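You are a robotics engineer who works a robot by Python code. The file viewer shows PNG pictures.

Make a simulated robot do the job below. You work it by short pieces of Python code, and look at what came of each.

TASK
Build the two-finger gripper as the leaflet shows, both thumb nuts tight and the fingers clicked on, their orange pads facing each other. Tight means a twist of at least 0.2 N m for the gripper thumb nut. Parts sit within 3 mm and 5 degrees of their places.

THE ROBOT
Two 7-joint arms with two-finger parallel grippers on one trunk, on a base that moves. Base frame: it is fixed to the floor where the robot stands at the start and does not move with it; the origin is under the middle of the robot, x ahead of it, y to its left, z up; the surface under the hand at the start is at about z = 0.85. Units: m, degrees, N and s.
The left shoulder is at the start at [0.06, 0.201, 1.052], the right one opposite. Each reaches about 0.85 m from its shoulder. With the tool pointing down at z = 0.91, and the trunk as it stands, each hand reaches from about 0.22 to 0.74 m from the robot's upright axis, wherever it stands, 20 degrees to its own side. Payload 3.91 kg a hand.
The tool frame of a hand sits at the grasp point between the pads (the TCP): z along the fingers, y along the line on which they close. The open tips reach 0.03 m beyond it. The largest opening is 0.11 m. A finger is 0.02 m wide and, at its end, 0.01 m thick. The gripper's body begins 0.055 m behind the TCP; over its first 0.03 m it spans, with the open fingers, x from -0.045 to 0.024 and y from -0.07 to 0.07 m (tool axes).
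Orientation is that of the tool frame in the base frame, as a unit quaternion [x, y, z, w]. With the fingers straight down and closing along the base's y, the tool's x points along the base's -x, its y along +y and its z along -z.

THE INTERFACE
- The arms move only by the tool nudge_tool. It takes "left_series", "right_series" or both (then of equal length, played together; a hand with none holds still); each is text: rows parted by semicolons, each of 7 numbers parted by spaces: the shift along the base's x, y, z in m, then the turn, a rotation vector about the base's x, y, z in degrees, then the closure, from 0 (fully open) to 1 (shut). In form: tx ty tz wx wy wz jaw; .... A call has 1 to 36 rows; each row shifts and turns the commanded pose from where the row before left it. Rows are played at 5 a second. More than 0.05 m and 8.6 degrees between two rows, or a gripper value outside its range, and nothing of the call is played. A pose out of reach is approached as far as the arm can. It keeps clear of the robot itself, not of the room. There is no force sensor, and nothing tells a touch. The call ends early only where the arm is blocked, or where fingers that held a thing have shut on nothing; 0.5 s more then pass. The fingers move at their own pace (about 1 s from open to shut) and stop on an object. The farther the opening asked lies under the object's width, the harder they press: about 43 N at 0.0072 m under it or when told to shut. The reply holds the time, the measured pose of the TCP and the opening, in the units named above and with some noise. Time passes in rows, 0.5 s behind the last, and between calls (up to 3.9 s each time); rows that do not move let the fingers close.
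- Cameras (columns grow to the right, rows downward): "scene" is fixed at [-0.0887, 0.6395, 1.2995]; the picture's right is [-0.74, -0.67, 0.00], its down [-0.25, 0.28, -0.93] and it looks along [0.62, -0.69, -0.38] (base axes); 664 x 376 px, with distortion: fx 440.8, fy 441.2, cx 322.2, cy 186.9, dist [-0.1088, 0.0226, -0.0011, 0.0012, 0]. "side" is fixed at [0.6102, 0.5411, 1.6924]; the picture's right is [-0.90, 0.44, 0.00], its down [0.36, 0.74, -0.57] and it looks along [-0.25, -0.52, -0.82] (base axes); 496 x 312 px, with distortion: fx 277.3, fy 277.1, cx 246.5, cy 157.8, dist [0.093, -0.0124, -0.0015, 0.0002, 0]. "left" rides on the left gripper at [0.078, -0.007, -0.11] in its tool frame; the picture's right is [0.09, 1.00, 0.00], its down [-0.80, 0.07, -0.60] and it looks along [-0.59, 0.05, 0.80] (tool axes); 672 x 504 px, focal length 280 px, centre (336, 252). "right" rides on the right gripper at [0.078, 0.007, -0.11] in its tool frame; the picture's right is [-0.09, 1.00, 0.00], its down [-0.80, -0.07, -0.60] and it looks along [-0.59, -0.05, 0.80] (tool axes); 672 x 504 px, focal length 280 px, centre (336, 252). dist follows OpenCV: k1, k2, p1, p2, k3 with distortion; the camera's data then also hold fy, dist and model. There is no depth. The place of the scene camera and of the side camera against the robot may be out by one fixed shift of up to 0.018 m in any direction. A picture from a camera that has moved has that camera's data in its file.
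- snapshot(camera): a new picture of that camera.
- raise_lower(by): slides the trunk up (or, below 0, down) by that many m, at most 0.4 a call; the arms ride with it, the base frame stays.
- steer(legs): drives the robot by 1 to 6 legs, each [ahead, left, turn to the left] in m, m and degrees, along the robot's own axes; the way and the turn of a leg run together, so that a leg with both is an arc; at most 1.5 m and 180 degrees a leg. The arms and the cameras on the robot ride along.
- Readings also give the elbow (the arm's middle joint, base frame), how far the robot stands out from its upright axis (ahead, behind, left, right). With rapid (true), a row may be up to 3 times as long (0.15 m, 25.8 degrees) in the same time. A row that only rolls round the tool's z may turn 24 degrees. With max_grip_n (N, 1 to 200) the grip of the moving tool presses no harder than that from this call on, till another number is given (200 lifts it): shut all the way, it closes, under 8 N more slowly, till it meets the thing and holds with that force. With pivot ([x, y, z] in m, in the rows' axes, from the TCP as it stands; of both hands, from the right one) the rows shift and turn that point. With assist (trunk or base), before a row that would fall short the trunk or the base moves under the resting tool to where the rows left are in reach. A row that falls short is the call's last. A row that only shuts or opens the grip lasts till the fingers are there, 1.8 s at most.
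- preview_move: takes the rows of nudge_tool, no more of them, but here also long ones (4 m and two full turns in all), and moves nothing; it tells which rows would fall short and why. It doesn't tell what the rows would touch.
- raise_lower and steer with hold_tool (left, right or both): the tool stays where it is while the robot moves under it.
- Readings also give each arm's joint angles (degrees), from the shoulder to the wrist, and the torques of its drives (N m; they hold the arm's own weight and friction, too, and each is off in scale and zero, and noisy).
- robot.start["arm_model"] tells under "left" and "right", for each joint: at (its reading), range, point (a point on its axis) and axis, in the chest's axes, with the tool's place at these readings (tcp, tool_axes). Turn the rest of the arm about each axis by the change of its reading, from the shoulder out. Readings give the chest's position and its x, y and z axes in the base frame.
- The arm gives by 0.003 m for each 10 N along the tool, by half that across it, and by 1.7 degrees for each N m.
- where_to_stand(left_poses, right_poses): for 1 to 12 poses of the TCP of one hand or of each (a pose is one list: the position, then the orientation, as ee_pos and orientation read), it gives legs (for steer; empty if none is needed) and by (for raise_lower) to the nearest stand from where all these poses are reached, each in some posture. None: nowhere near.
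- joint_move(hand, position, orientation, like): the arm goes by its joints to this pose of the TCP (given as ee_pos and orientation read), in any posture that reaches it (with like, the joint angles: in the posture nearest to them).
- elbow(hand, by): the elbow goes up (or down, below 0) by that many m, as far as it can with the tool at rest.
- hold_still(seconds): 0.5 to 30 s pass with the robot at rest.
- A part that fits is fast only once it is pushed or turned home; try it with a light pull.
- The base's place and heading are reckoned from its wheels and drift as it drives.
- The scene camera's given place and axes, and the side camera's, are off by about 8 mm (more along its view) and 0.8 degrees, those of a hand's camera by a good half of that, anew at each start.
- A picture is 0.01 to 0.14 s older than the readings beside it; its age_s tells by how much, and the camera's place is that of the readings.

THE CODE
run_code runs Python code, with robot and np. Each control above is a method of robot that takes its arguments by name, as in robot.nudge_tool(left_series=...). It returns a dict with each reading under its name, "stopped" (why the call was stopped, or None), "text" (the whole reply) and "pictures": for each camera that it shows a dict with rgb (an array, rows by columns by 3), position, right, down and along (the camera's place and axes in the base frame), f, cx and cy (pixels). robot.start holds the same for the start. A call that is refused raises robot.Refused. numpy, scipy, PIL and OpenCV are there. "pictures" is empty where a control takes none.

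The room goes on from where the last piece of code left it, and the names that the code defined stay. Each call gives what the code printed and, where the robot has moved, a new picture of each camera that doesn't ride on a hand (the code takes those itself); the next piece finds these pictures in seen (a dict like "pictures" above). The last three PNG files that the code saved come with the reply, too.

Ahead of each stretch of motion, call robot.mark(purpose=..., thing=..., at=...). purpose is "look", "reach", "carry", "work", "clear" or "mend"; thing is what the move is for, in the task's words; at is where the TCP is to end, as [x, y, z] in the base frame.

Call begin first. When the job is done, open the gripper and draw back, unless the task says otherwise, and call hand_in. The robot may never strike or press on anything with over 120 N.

Request:
begin()

```text
The code runs in /workdir/runs/start0.
time_s: 0.0
left_ee_pos: [0.3667, 0.0878, 1.2068]
left_orientation: [-0.001, 1.0, 0.0, -0.001]
left_finger_gap: 0.1101
left_joint angles: [-39.4, 12.2, -3.0, 83.4, -15.5, 96.4, 36.3]
left_joint torques: [-2.47, -5.18, 1.78, -6.76, 0.11, -0.06, 0.02]
left_elbow: [0.1124, 0.2713, 1.3728]
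right_ee_pos: [0.4076, -0.1808, 1.1751]
right_orientation: [0.001, 1.0, 0.0, -0.001]
right_finger_gap: 0.1101
right_joint angles: [-9.2, 10.5, 14.1, 85.4, -20.9, 92.5, 23.9]
right_joint torques: [-2.65, -7.98, 1.2, -6.13, 0.01, -0.04, -0.03]
right_elbow: [0.1213, -0.3056, 1.3659]
trunk travel left (down, up): [-0.496, 0.094]
robot x, y, heading: [0.0015, 0.0013, 0.1]
stands out: [0.457, 0.287, 0.348, 0.381]
chest position: [0.0016, -0.0002, 1.0516]
chest axes: [[1.0, 0.0, -0.0014], [0.0, 1.0, 0.0002], [0.0014, -0.0002, 1.0]]
at 0 s; pictures: scene, side
```

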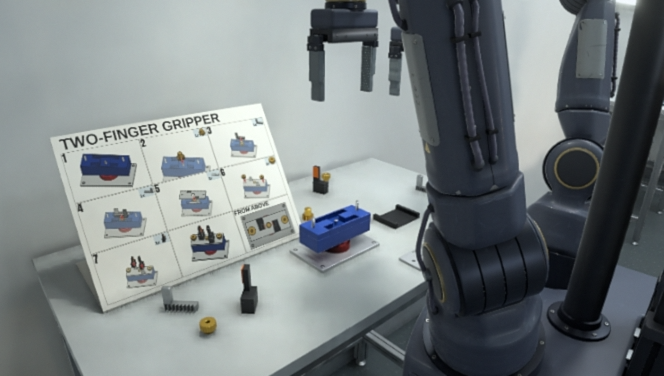

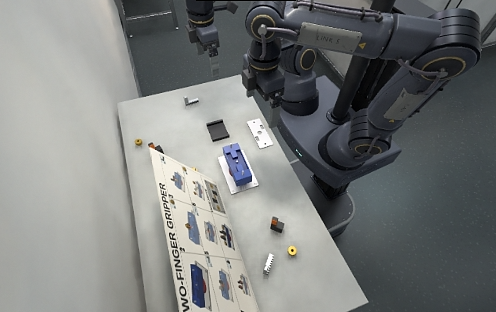

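```python
from PIL import Image
import cv2, json
print(robot.start.keys())
print(robot.start['arm_model'])
def save(p,name,s=1,box=None):
    im=Image.fromarray(np.asarray(p['rgb']).astype(np.uint8))
    if box: im=im.crop(box)
    if s!=1: im=im.resize((int(im.width*s),int(im.height*s)),Image.LANCZOS)
    im.save(name)
P={}
for c in ['left','right','scene','side']:
    r=robot.snapshot(camera=c); P[c]=r['pictures'][c]
    print(c,{k:v for k,v in P[c].items() if k!='rgb'})
save(P['left'],'l.png',2);save(P['right'],'r.png',2);save(P['scene'],'s.png',4,(40,90,320,320))
```

```text
dict_keys(['stopped', 'text', 'time_s', 'left_ee_pos', 'left_orientation', 'left_finger_gap', 'left_joint angles', 'left_joint torques', 'left_elbow', 'right_ee_pos', 'right_orientation', 'right_finger_gap', 'right_joint angles', 'right_joint torques', 'right_elbow', 'trunk travel left (down, up)', 'robot x, y, heading', 'stands out', 'chest position', 'chest axes', 'pictures', 'arm_model'])
{'left': {'at': [-39.38, 12.24, -2.96, 83.38, -15.5, 96.35, 36.33], 'range': [[-129.0, 129.0], [-84.0, 118.0], [-147.0, 147.0], [2.0, 152.0], [-164.0, 164.0], [-115.0, 115.0], [-172.0, 172.0]], 'point': [[0.0588, 0.1464, -0.1509], [0.0586, 0.2016, 0.0003], [0.0751, 0.2228, 0.098], [0.1135, 0.2723, 0.3262], [0.1934, 0.2135, 0.3374], [0.3633, 0.0886, 0.3612], [0.3634, 0.0886, 0.2912]], 'axis': [[-0.0013, 0.3431, 0.9393], [0.6349, 0.726, -0.2643], [-0.1625, -0.209, -0.9643], [0.595, 0.7589, -0.2647], [-0.8006, 0.5886, -0.1121], [0.5923, 0.8057, 0.0008], [-0.0017, 0.0002, 1.0]], 'slides': [False, False, False, False, False, False, False], 'tcp': [0.3636, 0.0886, 0.1562], 'tool_axes': [[-1.0, -0.0001, -0.0017], [-0.0001, 1.0, -0.0002], [0.0017, -0.0002, -1.0]]}, 'right': {'at': [-9.17, 10.45, 14.13, 85.4, -20.91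, 92.52, 23.86], 'range': [[-129.0, 129.0], [-84.0, 118.0], [-147.0, 147.0], [2.0, 152.0], [-164.0, 164.0], [-115.0, 115.0], [-172.0, 172.0]], 'point': [[0.0588, -0.146, -0.1509], [0.0586, -0.2012, 0.0003], [0.0766, -0.2326, 0.0951], [0.1187, -0.3059, 0.316], [0.2099, -0.2657, 0.3206], [0.4038, -0.1801, 0.3303], [0.404, -0.1801, 0.2603]], 'axis': [[0.0013, 0.3427, -0.9395], [-0.1598, 0.9274, 0.3381], [0.1778, -0.3099, 0.934], [-0.392, 0.8483, 0.3561], [0.914, 0.4032, 0.0457], [-0.4036, 0.9149, -0.0005], [0.0018, 0.0002, -1.0]], 'slides': [False, False, False, False, False, False, False], 'tcp': [0.4042, -0.1801, 0.1253], 'tool_axes': [[-1.0, 0.0011, -0.0018], [0.0011, 1.0, 0.0002], [0.0018, 0.0002, -1.0]]}}
left {'position': array([0.2898, 0.0813, 1.3155]), 'right': array([-8.740e-02,  9.962e-01, -7.000e-04]), 'down': array([0.802 , 0.0707, 0.5932]), 'along': array([ 0.5909,  0.0512, -0.8051]), 'f': 280.0, 'cx': 336.0, 'cy': 252.0, 'age_s': 0.051}
right {'position': array([ 0.3303, -0.1734,  1.2859]), 'right': array([8.89e-02, 9.96e-01, 5.00e-04]), 'down': array([ 0.8015, -0.0718,  0.5937]), 'along': array([ 0.5914, -0.0523, -0.8047]), 'f': 280.0, 'cx': 336.0, 'cy': 252.0, 'age_s': 0.022}
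scene {'position': array([-0.0887,  0.6395,  1.2995]), 'right': array([-0.7409, -0.6716,  0.    ]), 'down': array([-0.2535,  0.2797, -0.926 ]), 'along': array([ 0.6219, -0.6861, -0.3775]), 'f': 440.8, 'cx': 322.2, 'cy': 186.9, 'fy': 441.2, 'dist': array([-0.1088,  0.0226, -0.0011,  0.0012,  0.    ]), 'model': 'radial', 'age_s': 0.031}
side {'position': array([0.6102, 0.5411, 1.6924]), 'right': array([-0.8993,  0.4372,  0.    ]), 'down': array([ 0.3583,  0.7369, -0.5732]), 'along': array([-0.2506, -0.5155, -0.8194]), 'f': 277.3, 'cx': 246.5, 'cy': 157.8, 'fy': 277.1, 'dist': array([ 0.093 , -0.0124, -0.0015,  0.0002,  0.    ]), 'model': 'radial', 'age_s': 0.032}
at 0 s; pictures: l.png, r.png, s.png
```

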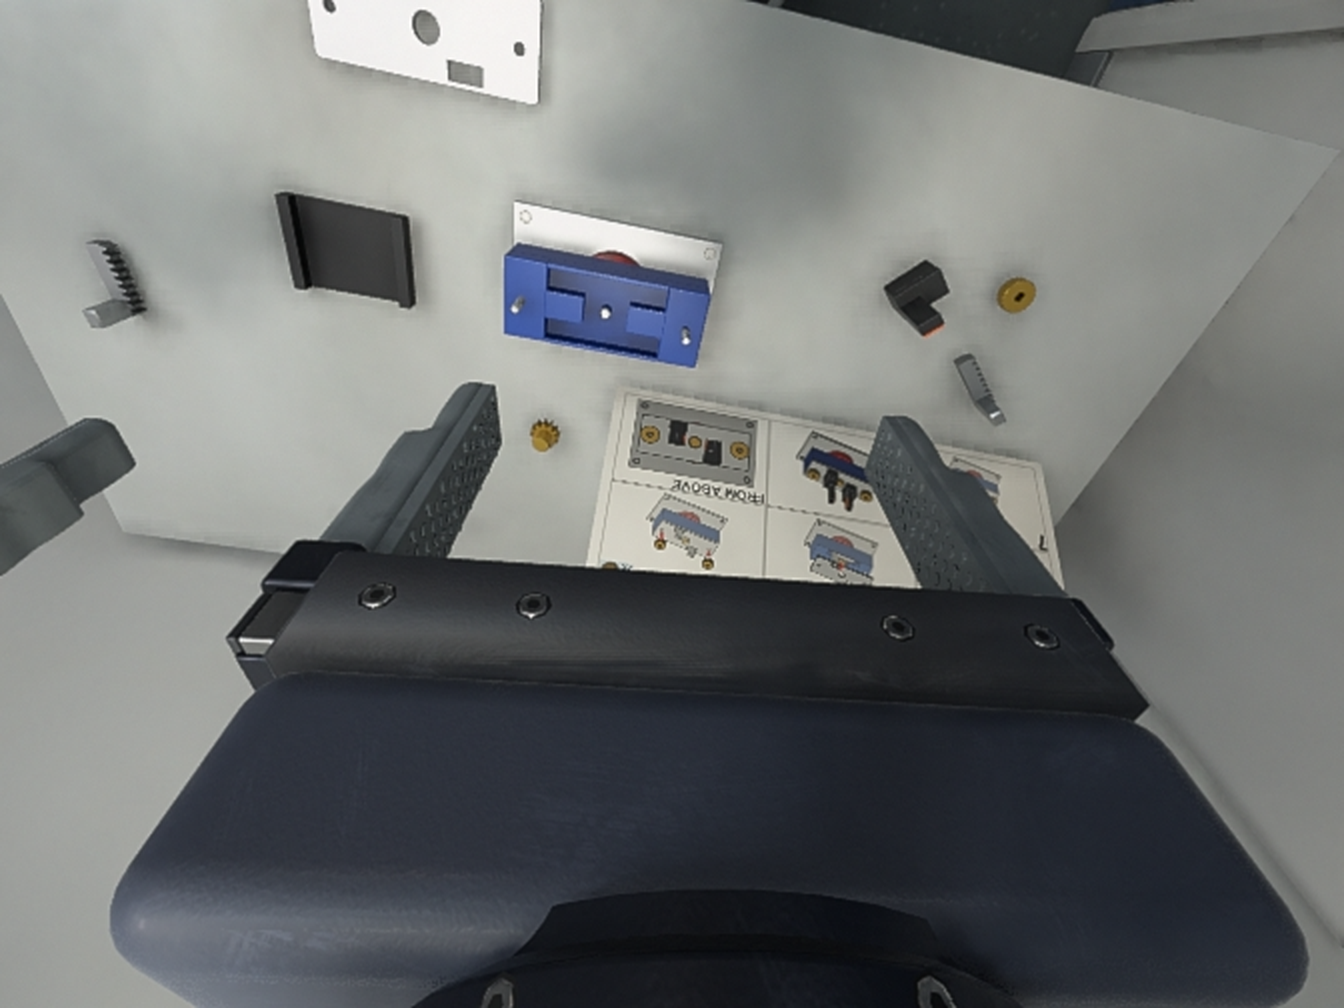

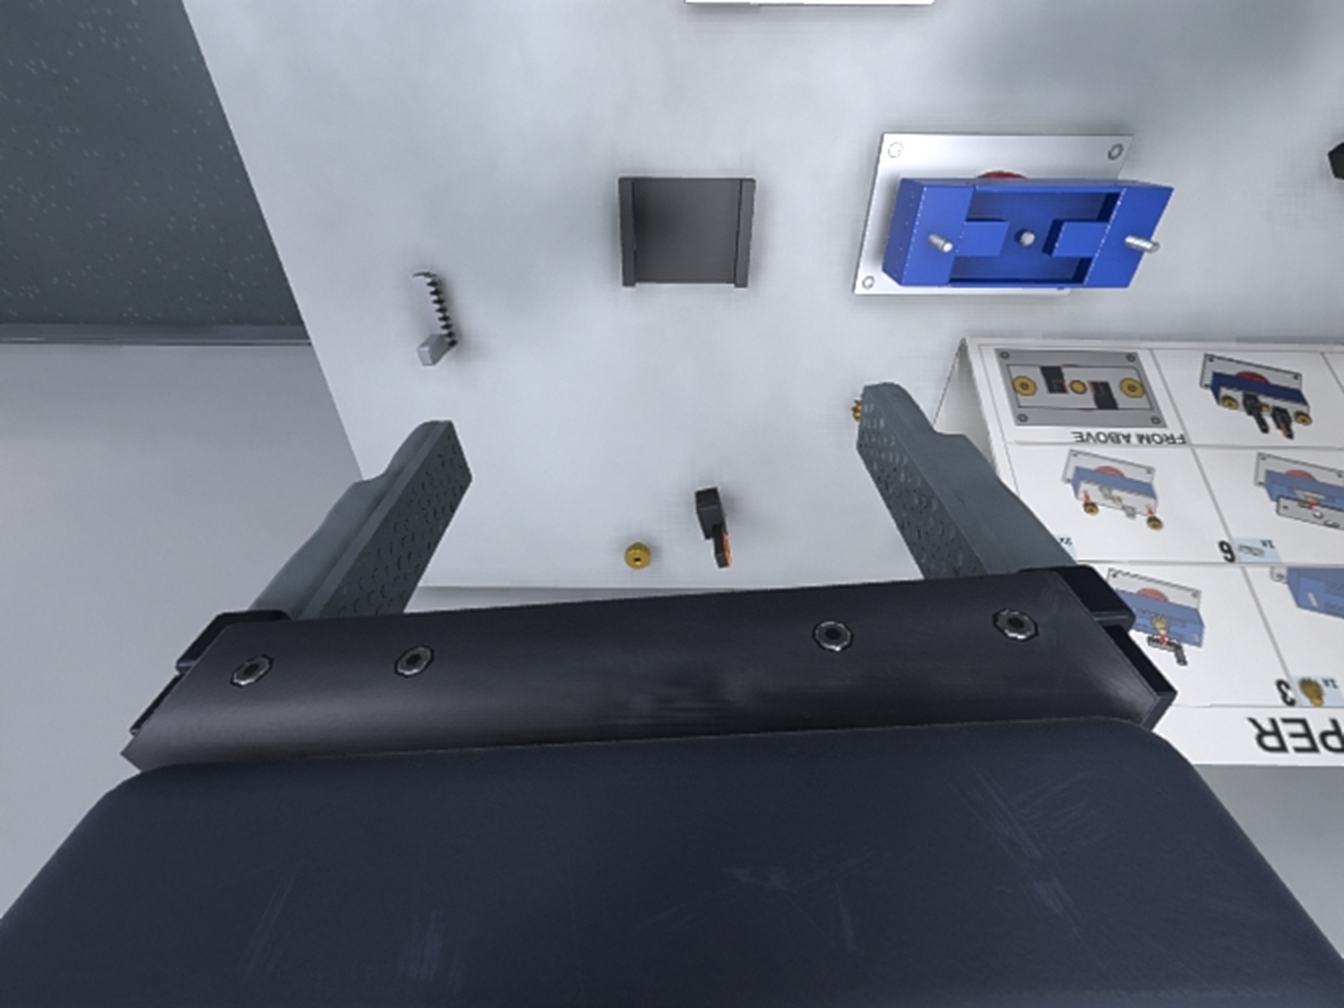

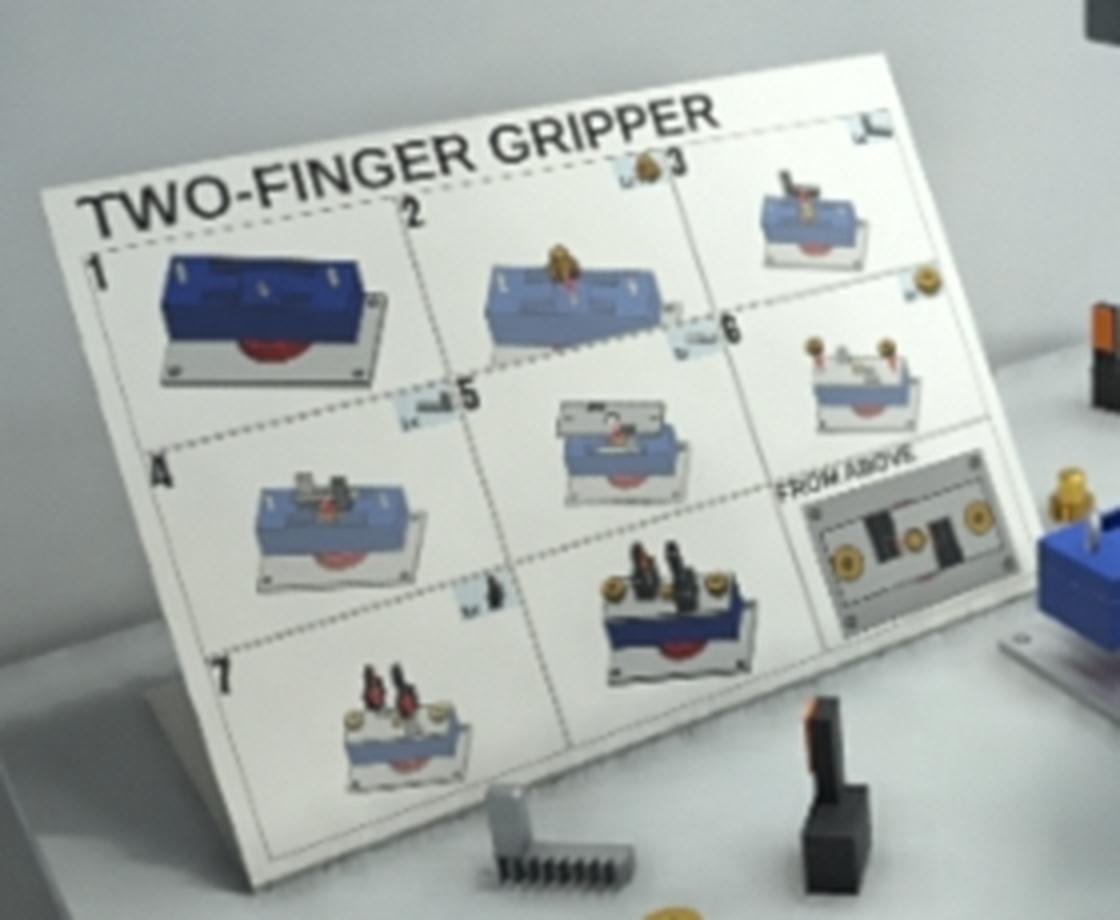

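```python
def avg(c,n=6):
    ims=[];ps=[]
    for i in range(n):
        r=robot.snapshot(camera=c); p=r['pictures'][c]; ims.append(np.asarray(p['rgb']).astype(float)); ps.append(p)
    q=dict(ps[-1]); q['rgb']=np.mean(ims,0)
    for k in ['position','right','down','along']: q[k]=np.mean([p[k] for p in ps],0)
    q['r']=r
    return q
A={c:avg(c,8) for c in ['left','right','scene','side']}
print(A['left']['r']['time_s'])
def savef(p,name,s,box,rot=0):
    im=Image.fromarray(np.clip(p['rgb'],0,255).astype(np.uint8)).crop(box)
    im=im.resize((int(im.width*s),int(im.height*s)),Image.BICUBIC)
    if rot: im=im.rotate(rot,expand=True)
    im.save(name)
savef(A['right'],'r.png',6,(470,160,672,390),180)
savef(A['left'],'l.png',6,(290,185,540,310),180)
savef(A['side'],'s.png',7,(140,140,270,312),-90)
```

```text
Traceback (most recent call last):
  File "code2", line 11, in <module>
    print(A['left']['r']['time_s'])
          ~~~~~~~~~~~~~~^^^^^^^^^^
KeyError: 'time_s'
at 0 s; pictures: none, as the robot has not moved
```

```python
print({k:v for k,v in A['left']['r'].items() if k!='pictures'})
def savef(p,name,s,box,rot=0):
    im=Image.fromarray(np.clip(p['rgb'],0,255).astype(np.uint8)).crop(box)
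    im=im.resize((int(im.width*s),int(im.height*s)),Image.BICUBIC)
    if rot: im=im.rotate(rot,expand=True)
    im.save(name)
savef(A['right'],'r.png',6,(470,160,672,390),180)
savef(A['left'],'l.png',6,(290,185,540,310),180)
savef(A['side'],'s.png',7,(140,140,270,312),-90)
```

```text
{'stopped': None, 'text': 'taken', 'taken': ''}
at 0 s; pictures: r.png, l.png, s.png
```

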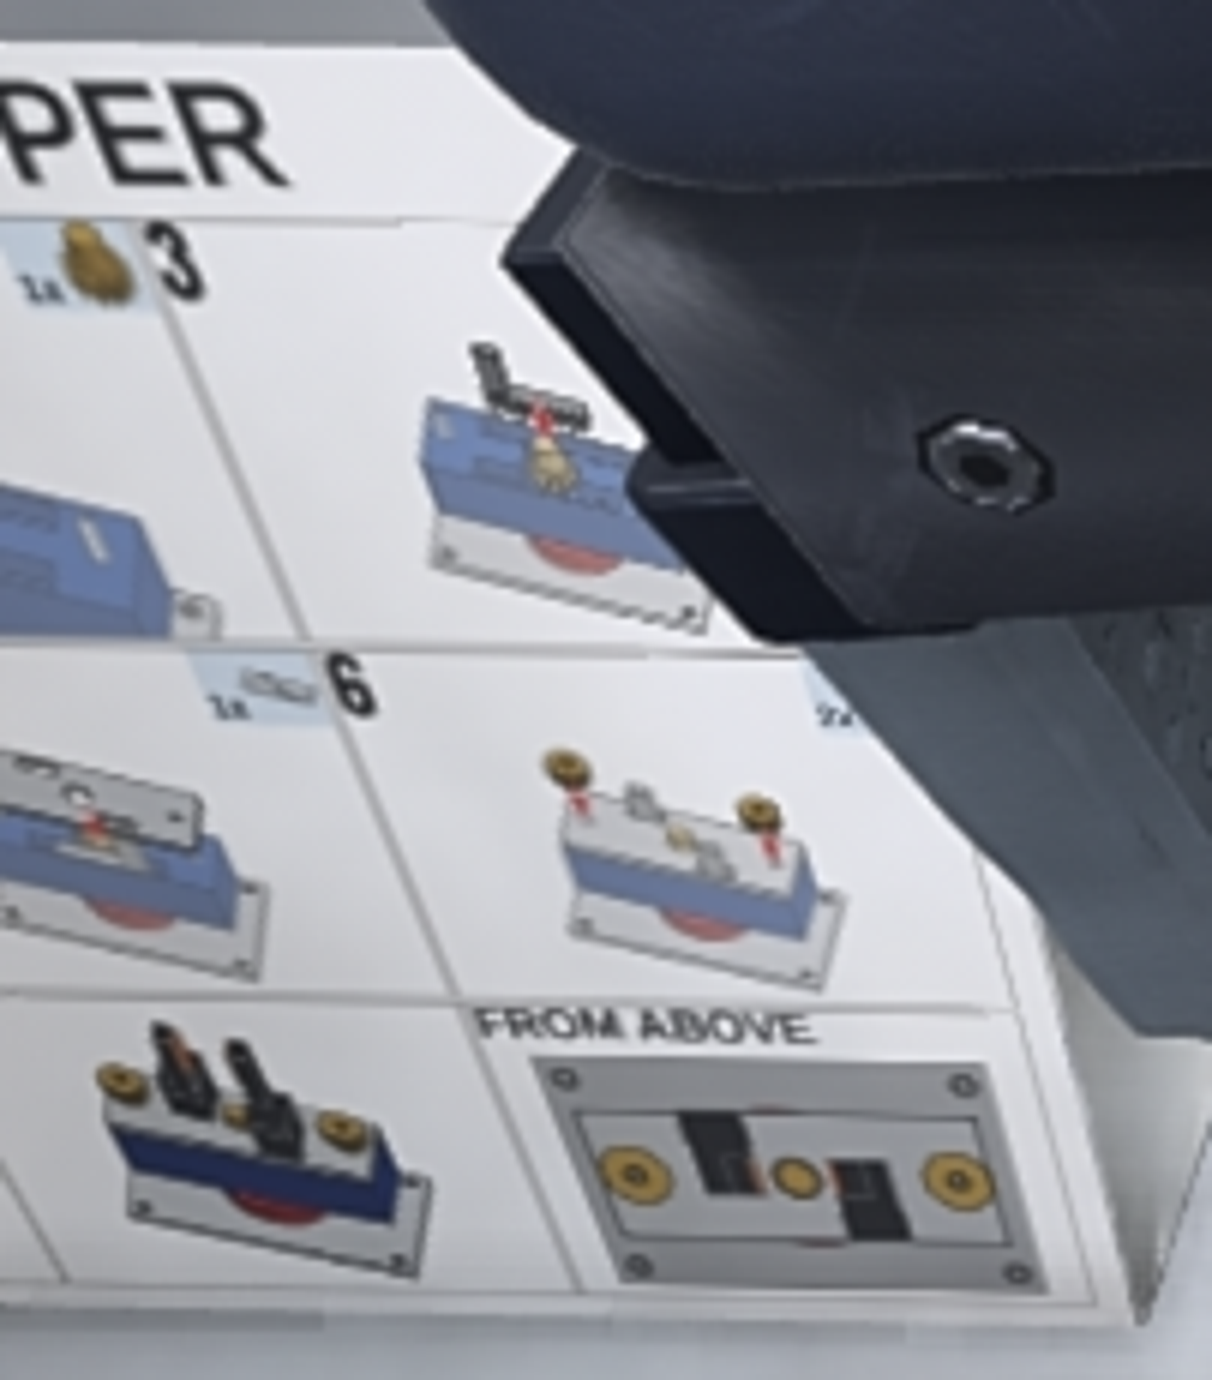

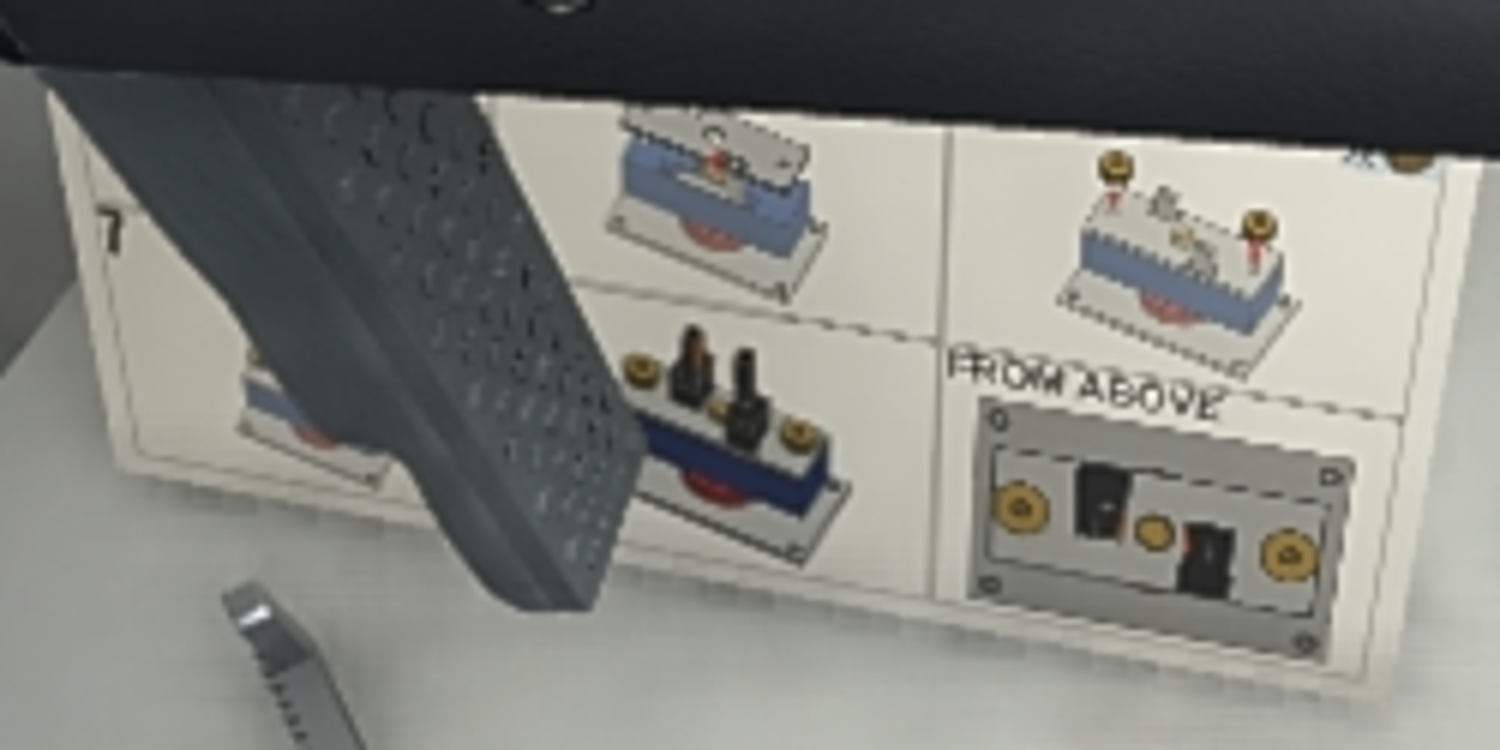

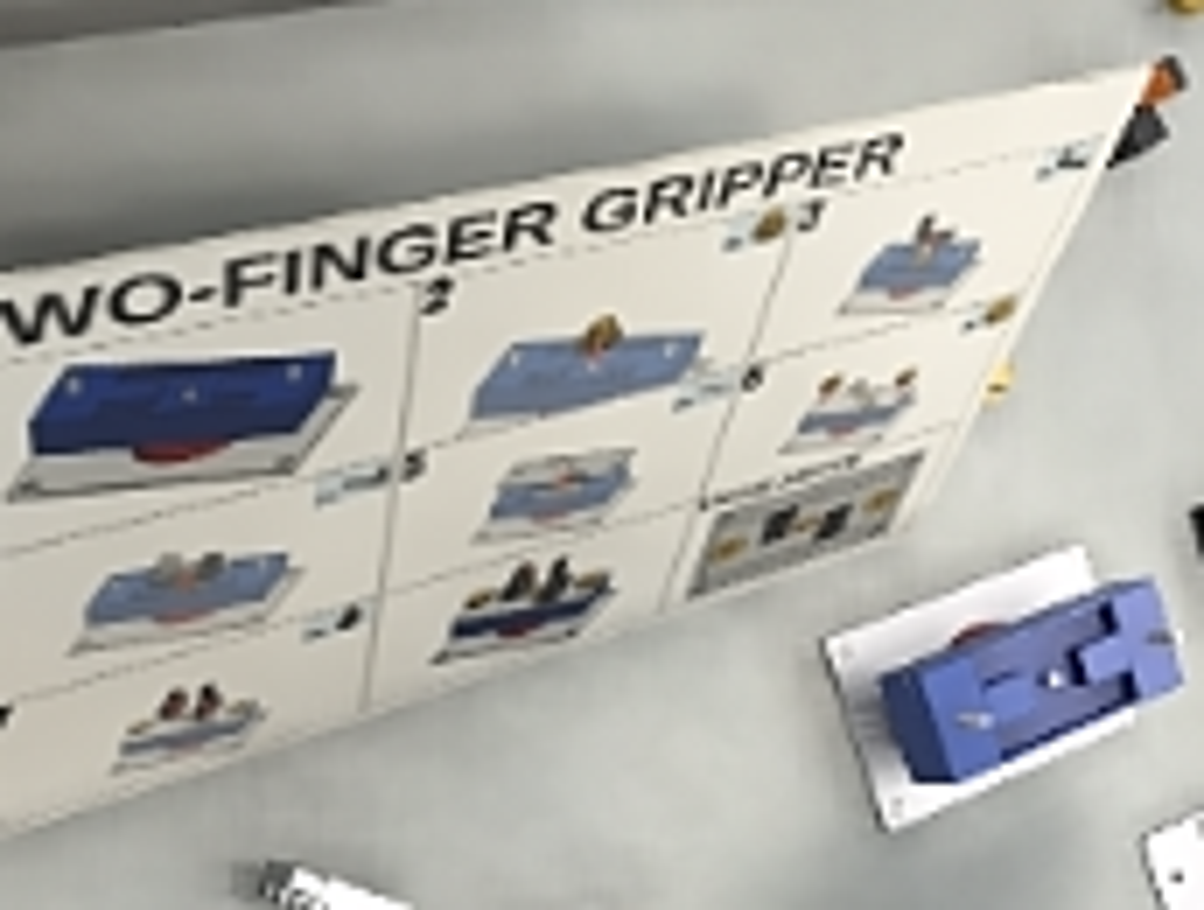

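```python
savef(A['scene'],'s.png',8,(270,150,440,290))
savef(A['side'],'d.png',8,(125,80,290,200))
savef(A['left'],'l.png',5,(120,0,380,240))
```

```text
at 0 s; pictures: s.png, d.png, l.png
```

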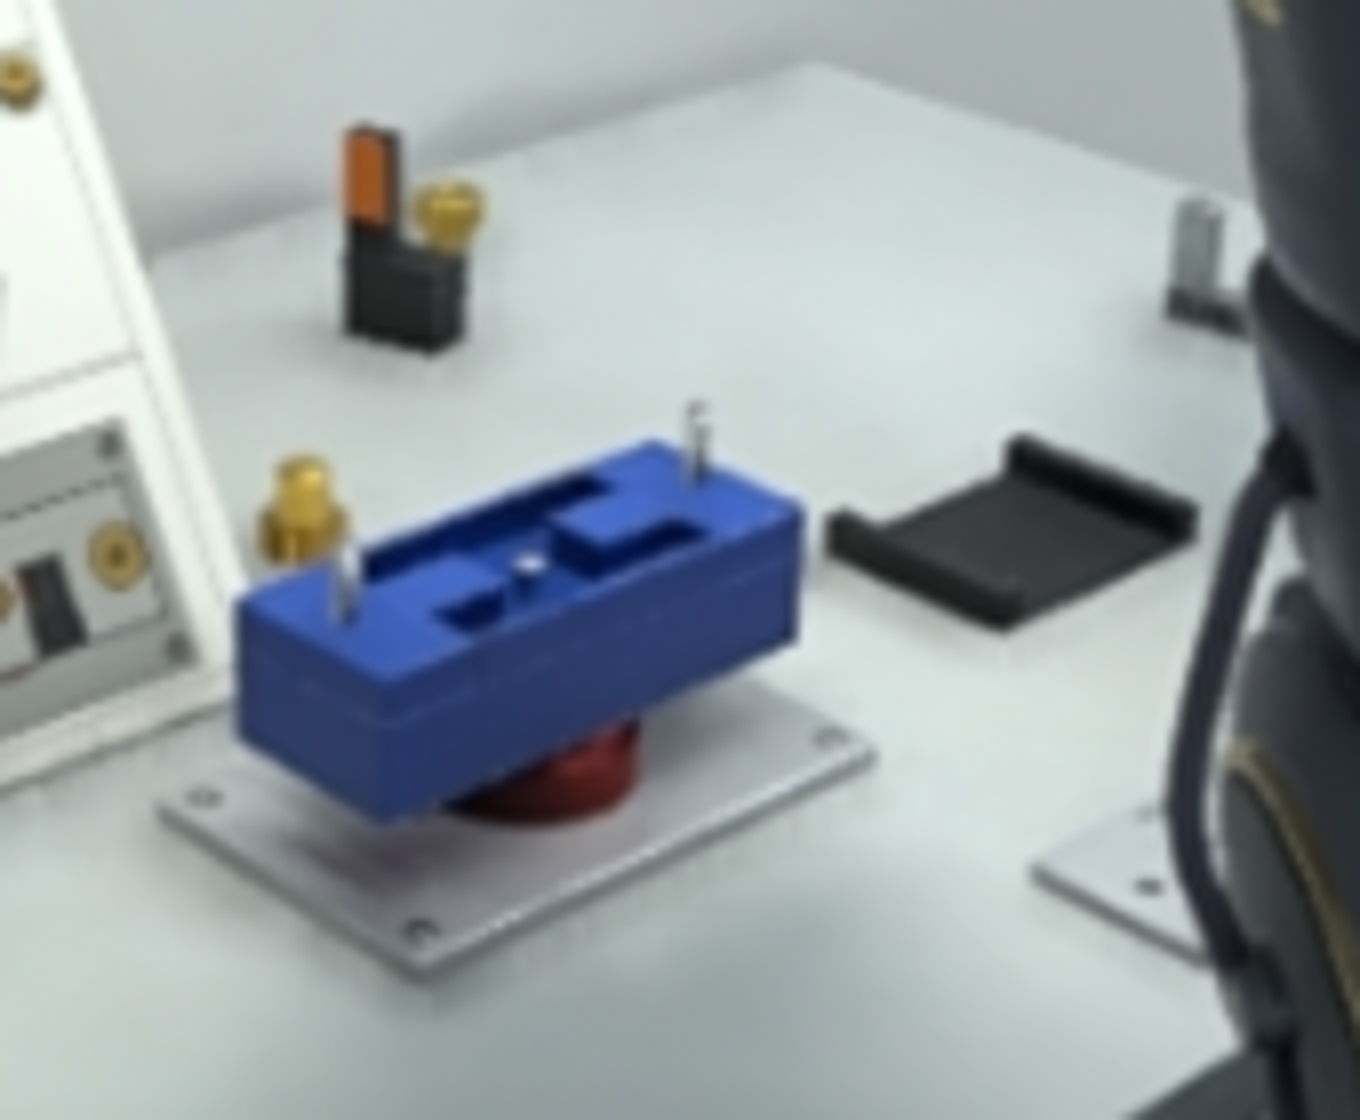

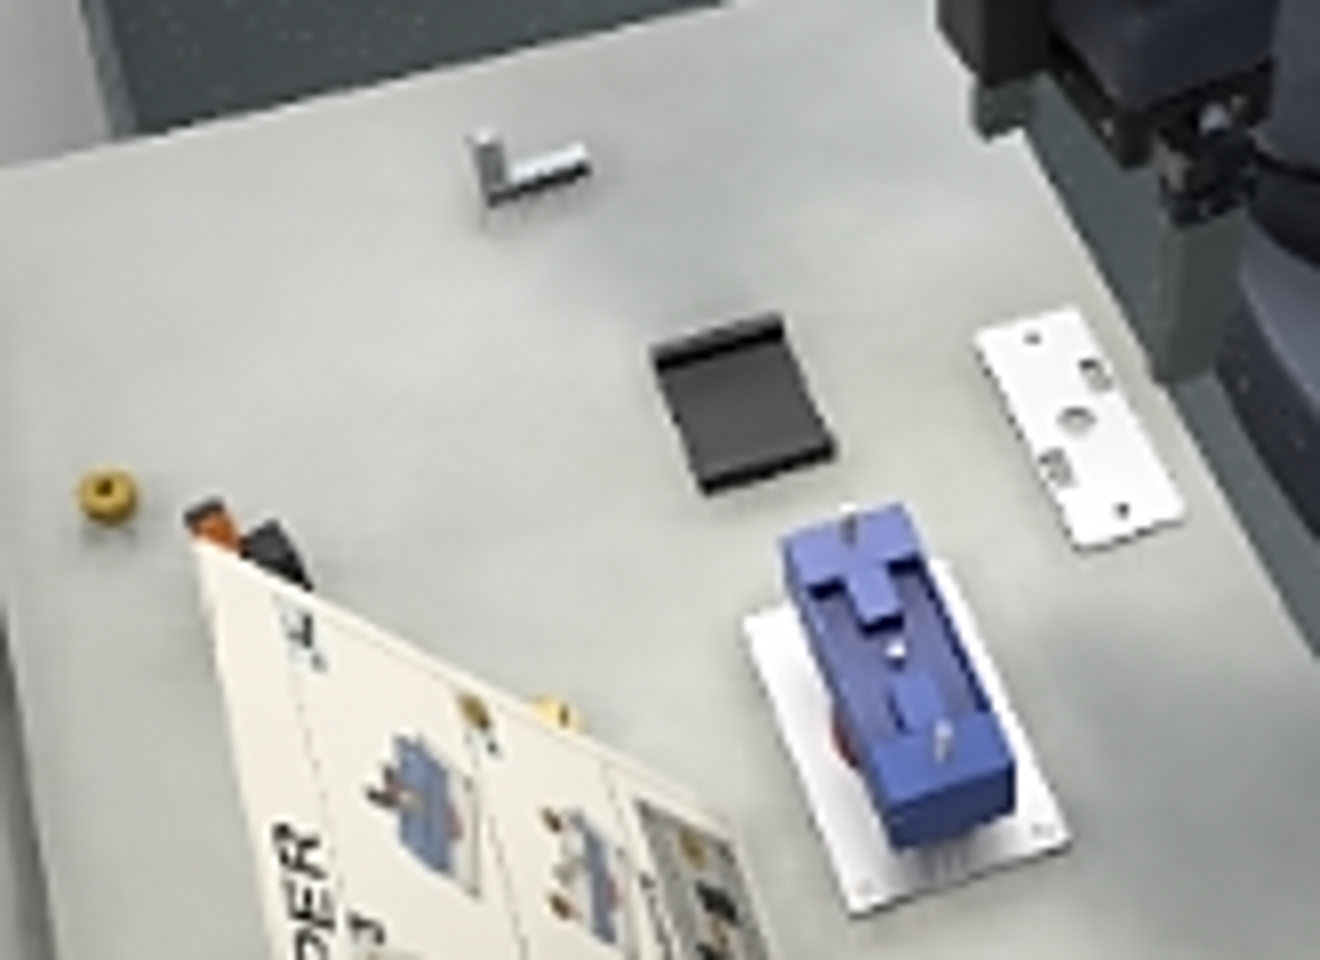

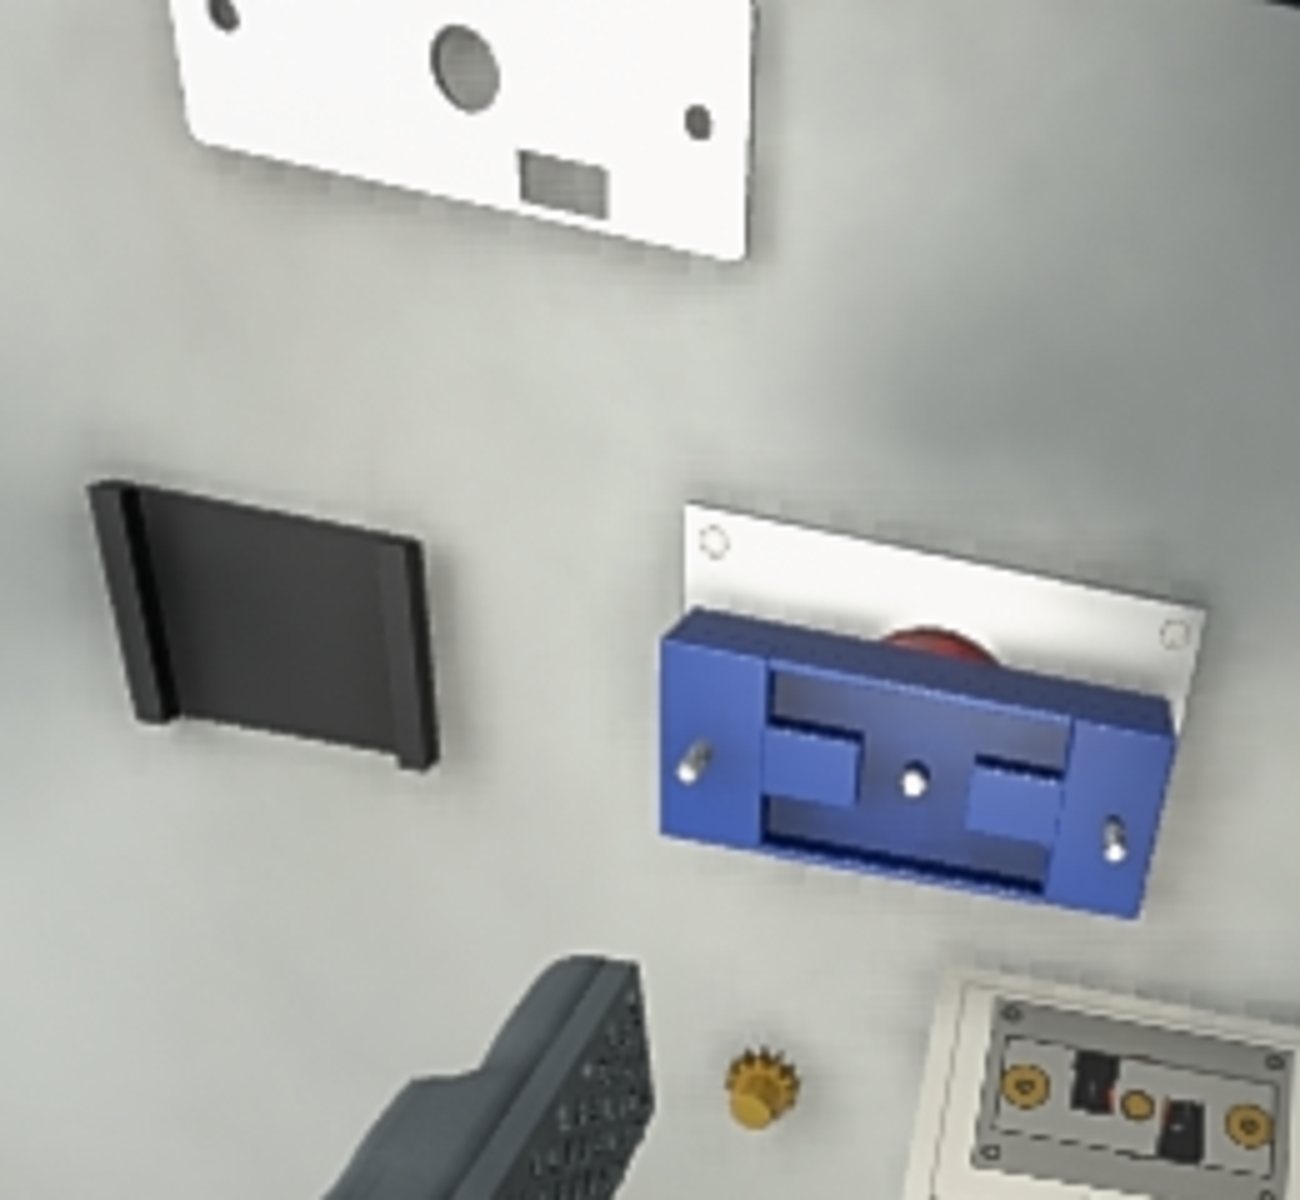

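```python
savef(A['right'],'r.png',8,(420,55,600,220))
savef(A['right'],'r2.png',7,(195,80,385,290))
savef(A['left'],'l.png',12,(430,120,530,220))
```

```text
at 0 s; pictures: r.png, r2.png, l.png
```

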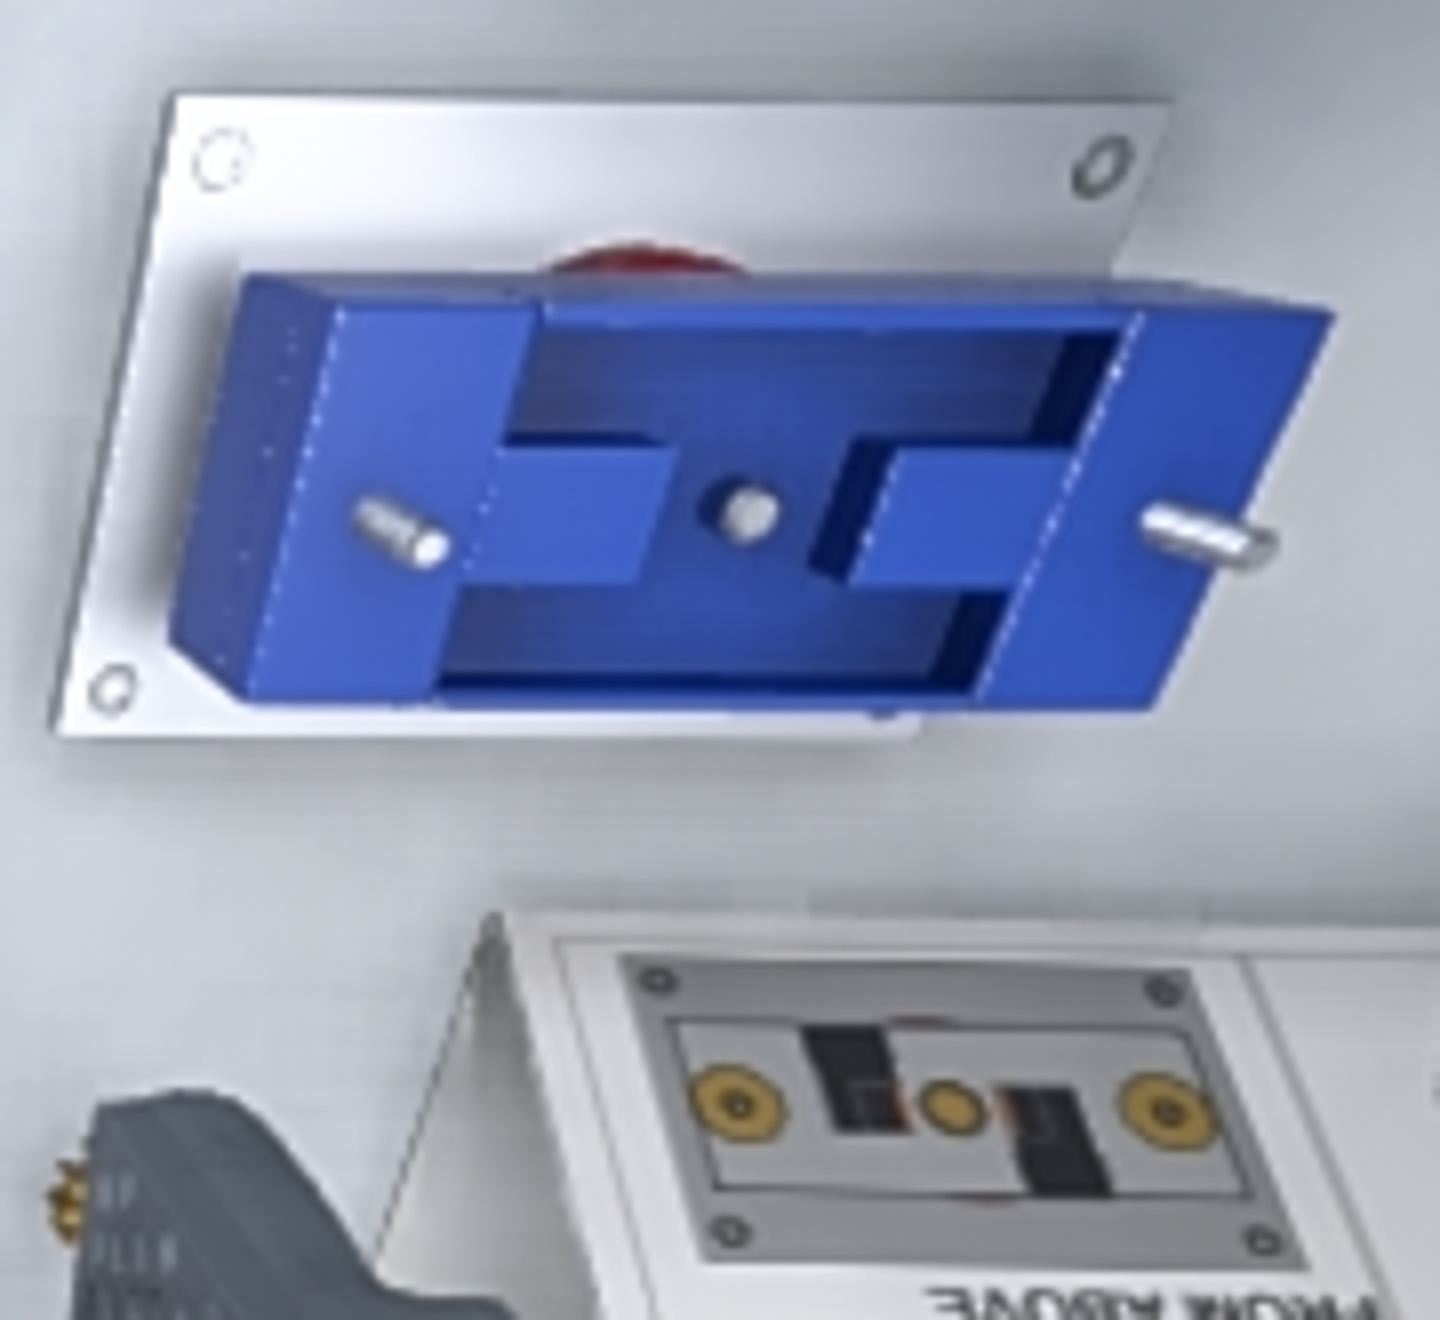

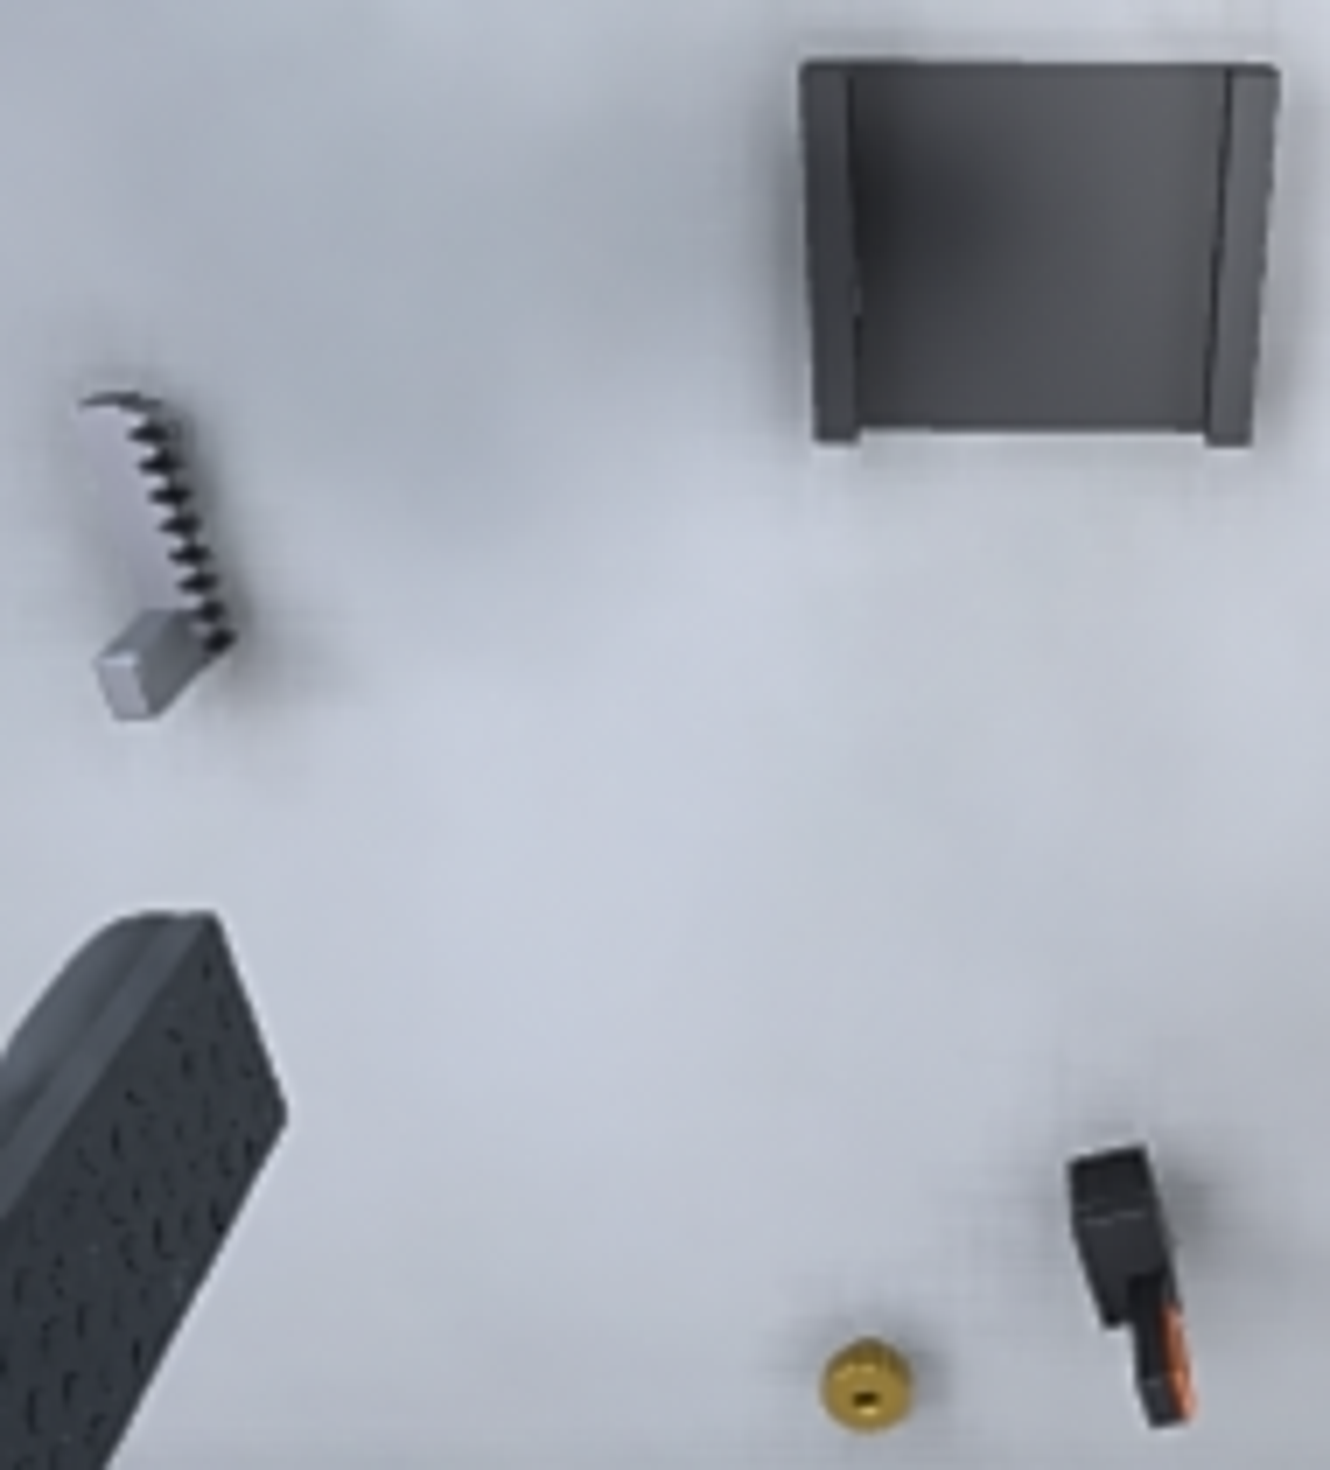

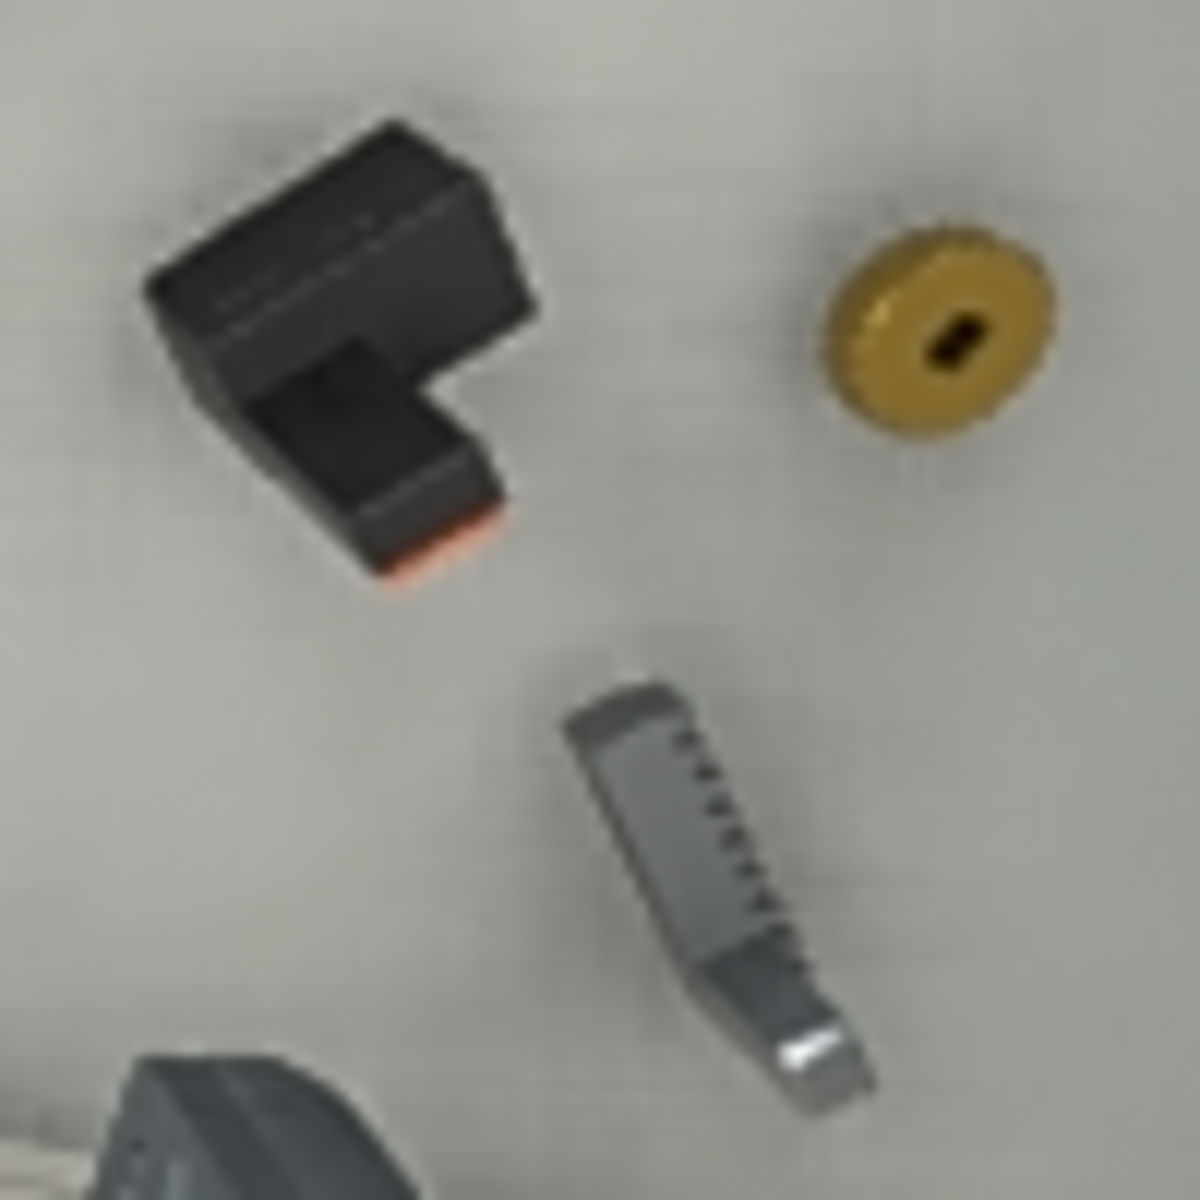

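```python
savef(A['scene'],'s.png',12,(150,255,270,345))
savef(A['side'],'d.png',14,(245,205,315,285))
savef(A['left'],'l.png',16,(30,110,90,175))
```

```text
at 0 s; pictures: s.png, d.png, l.png
```

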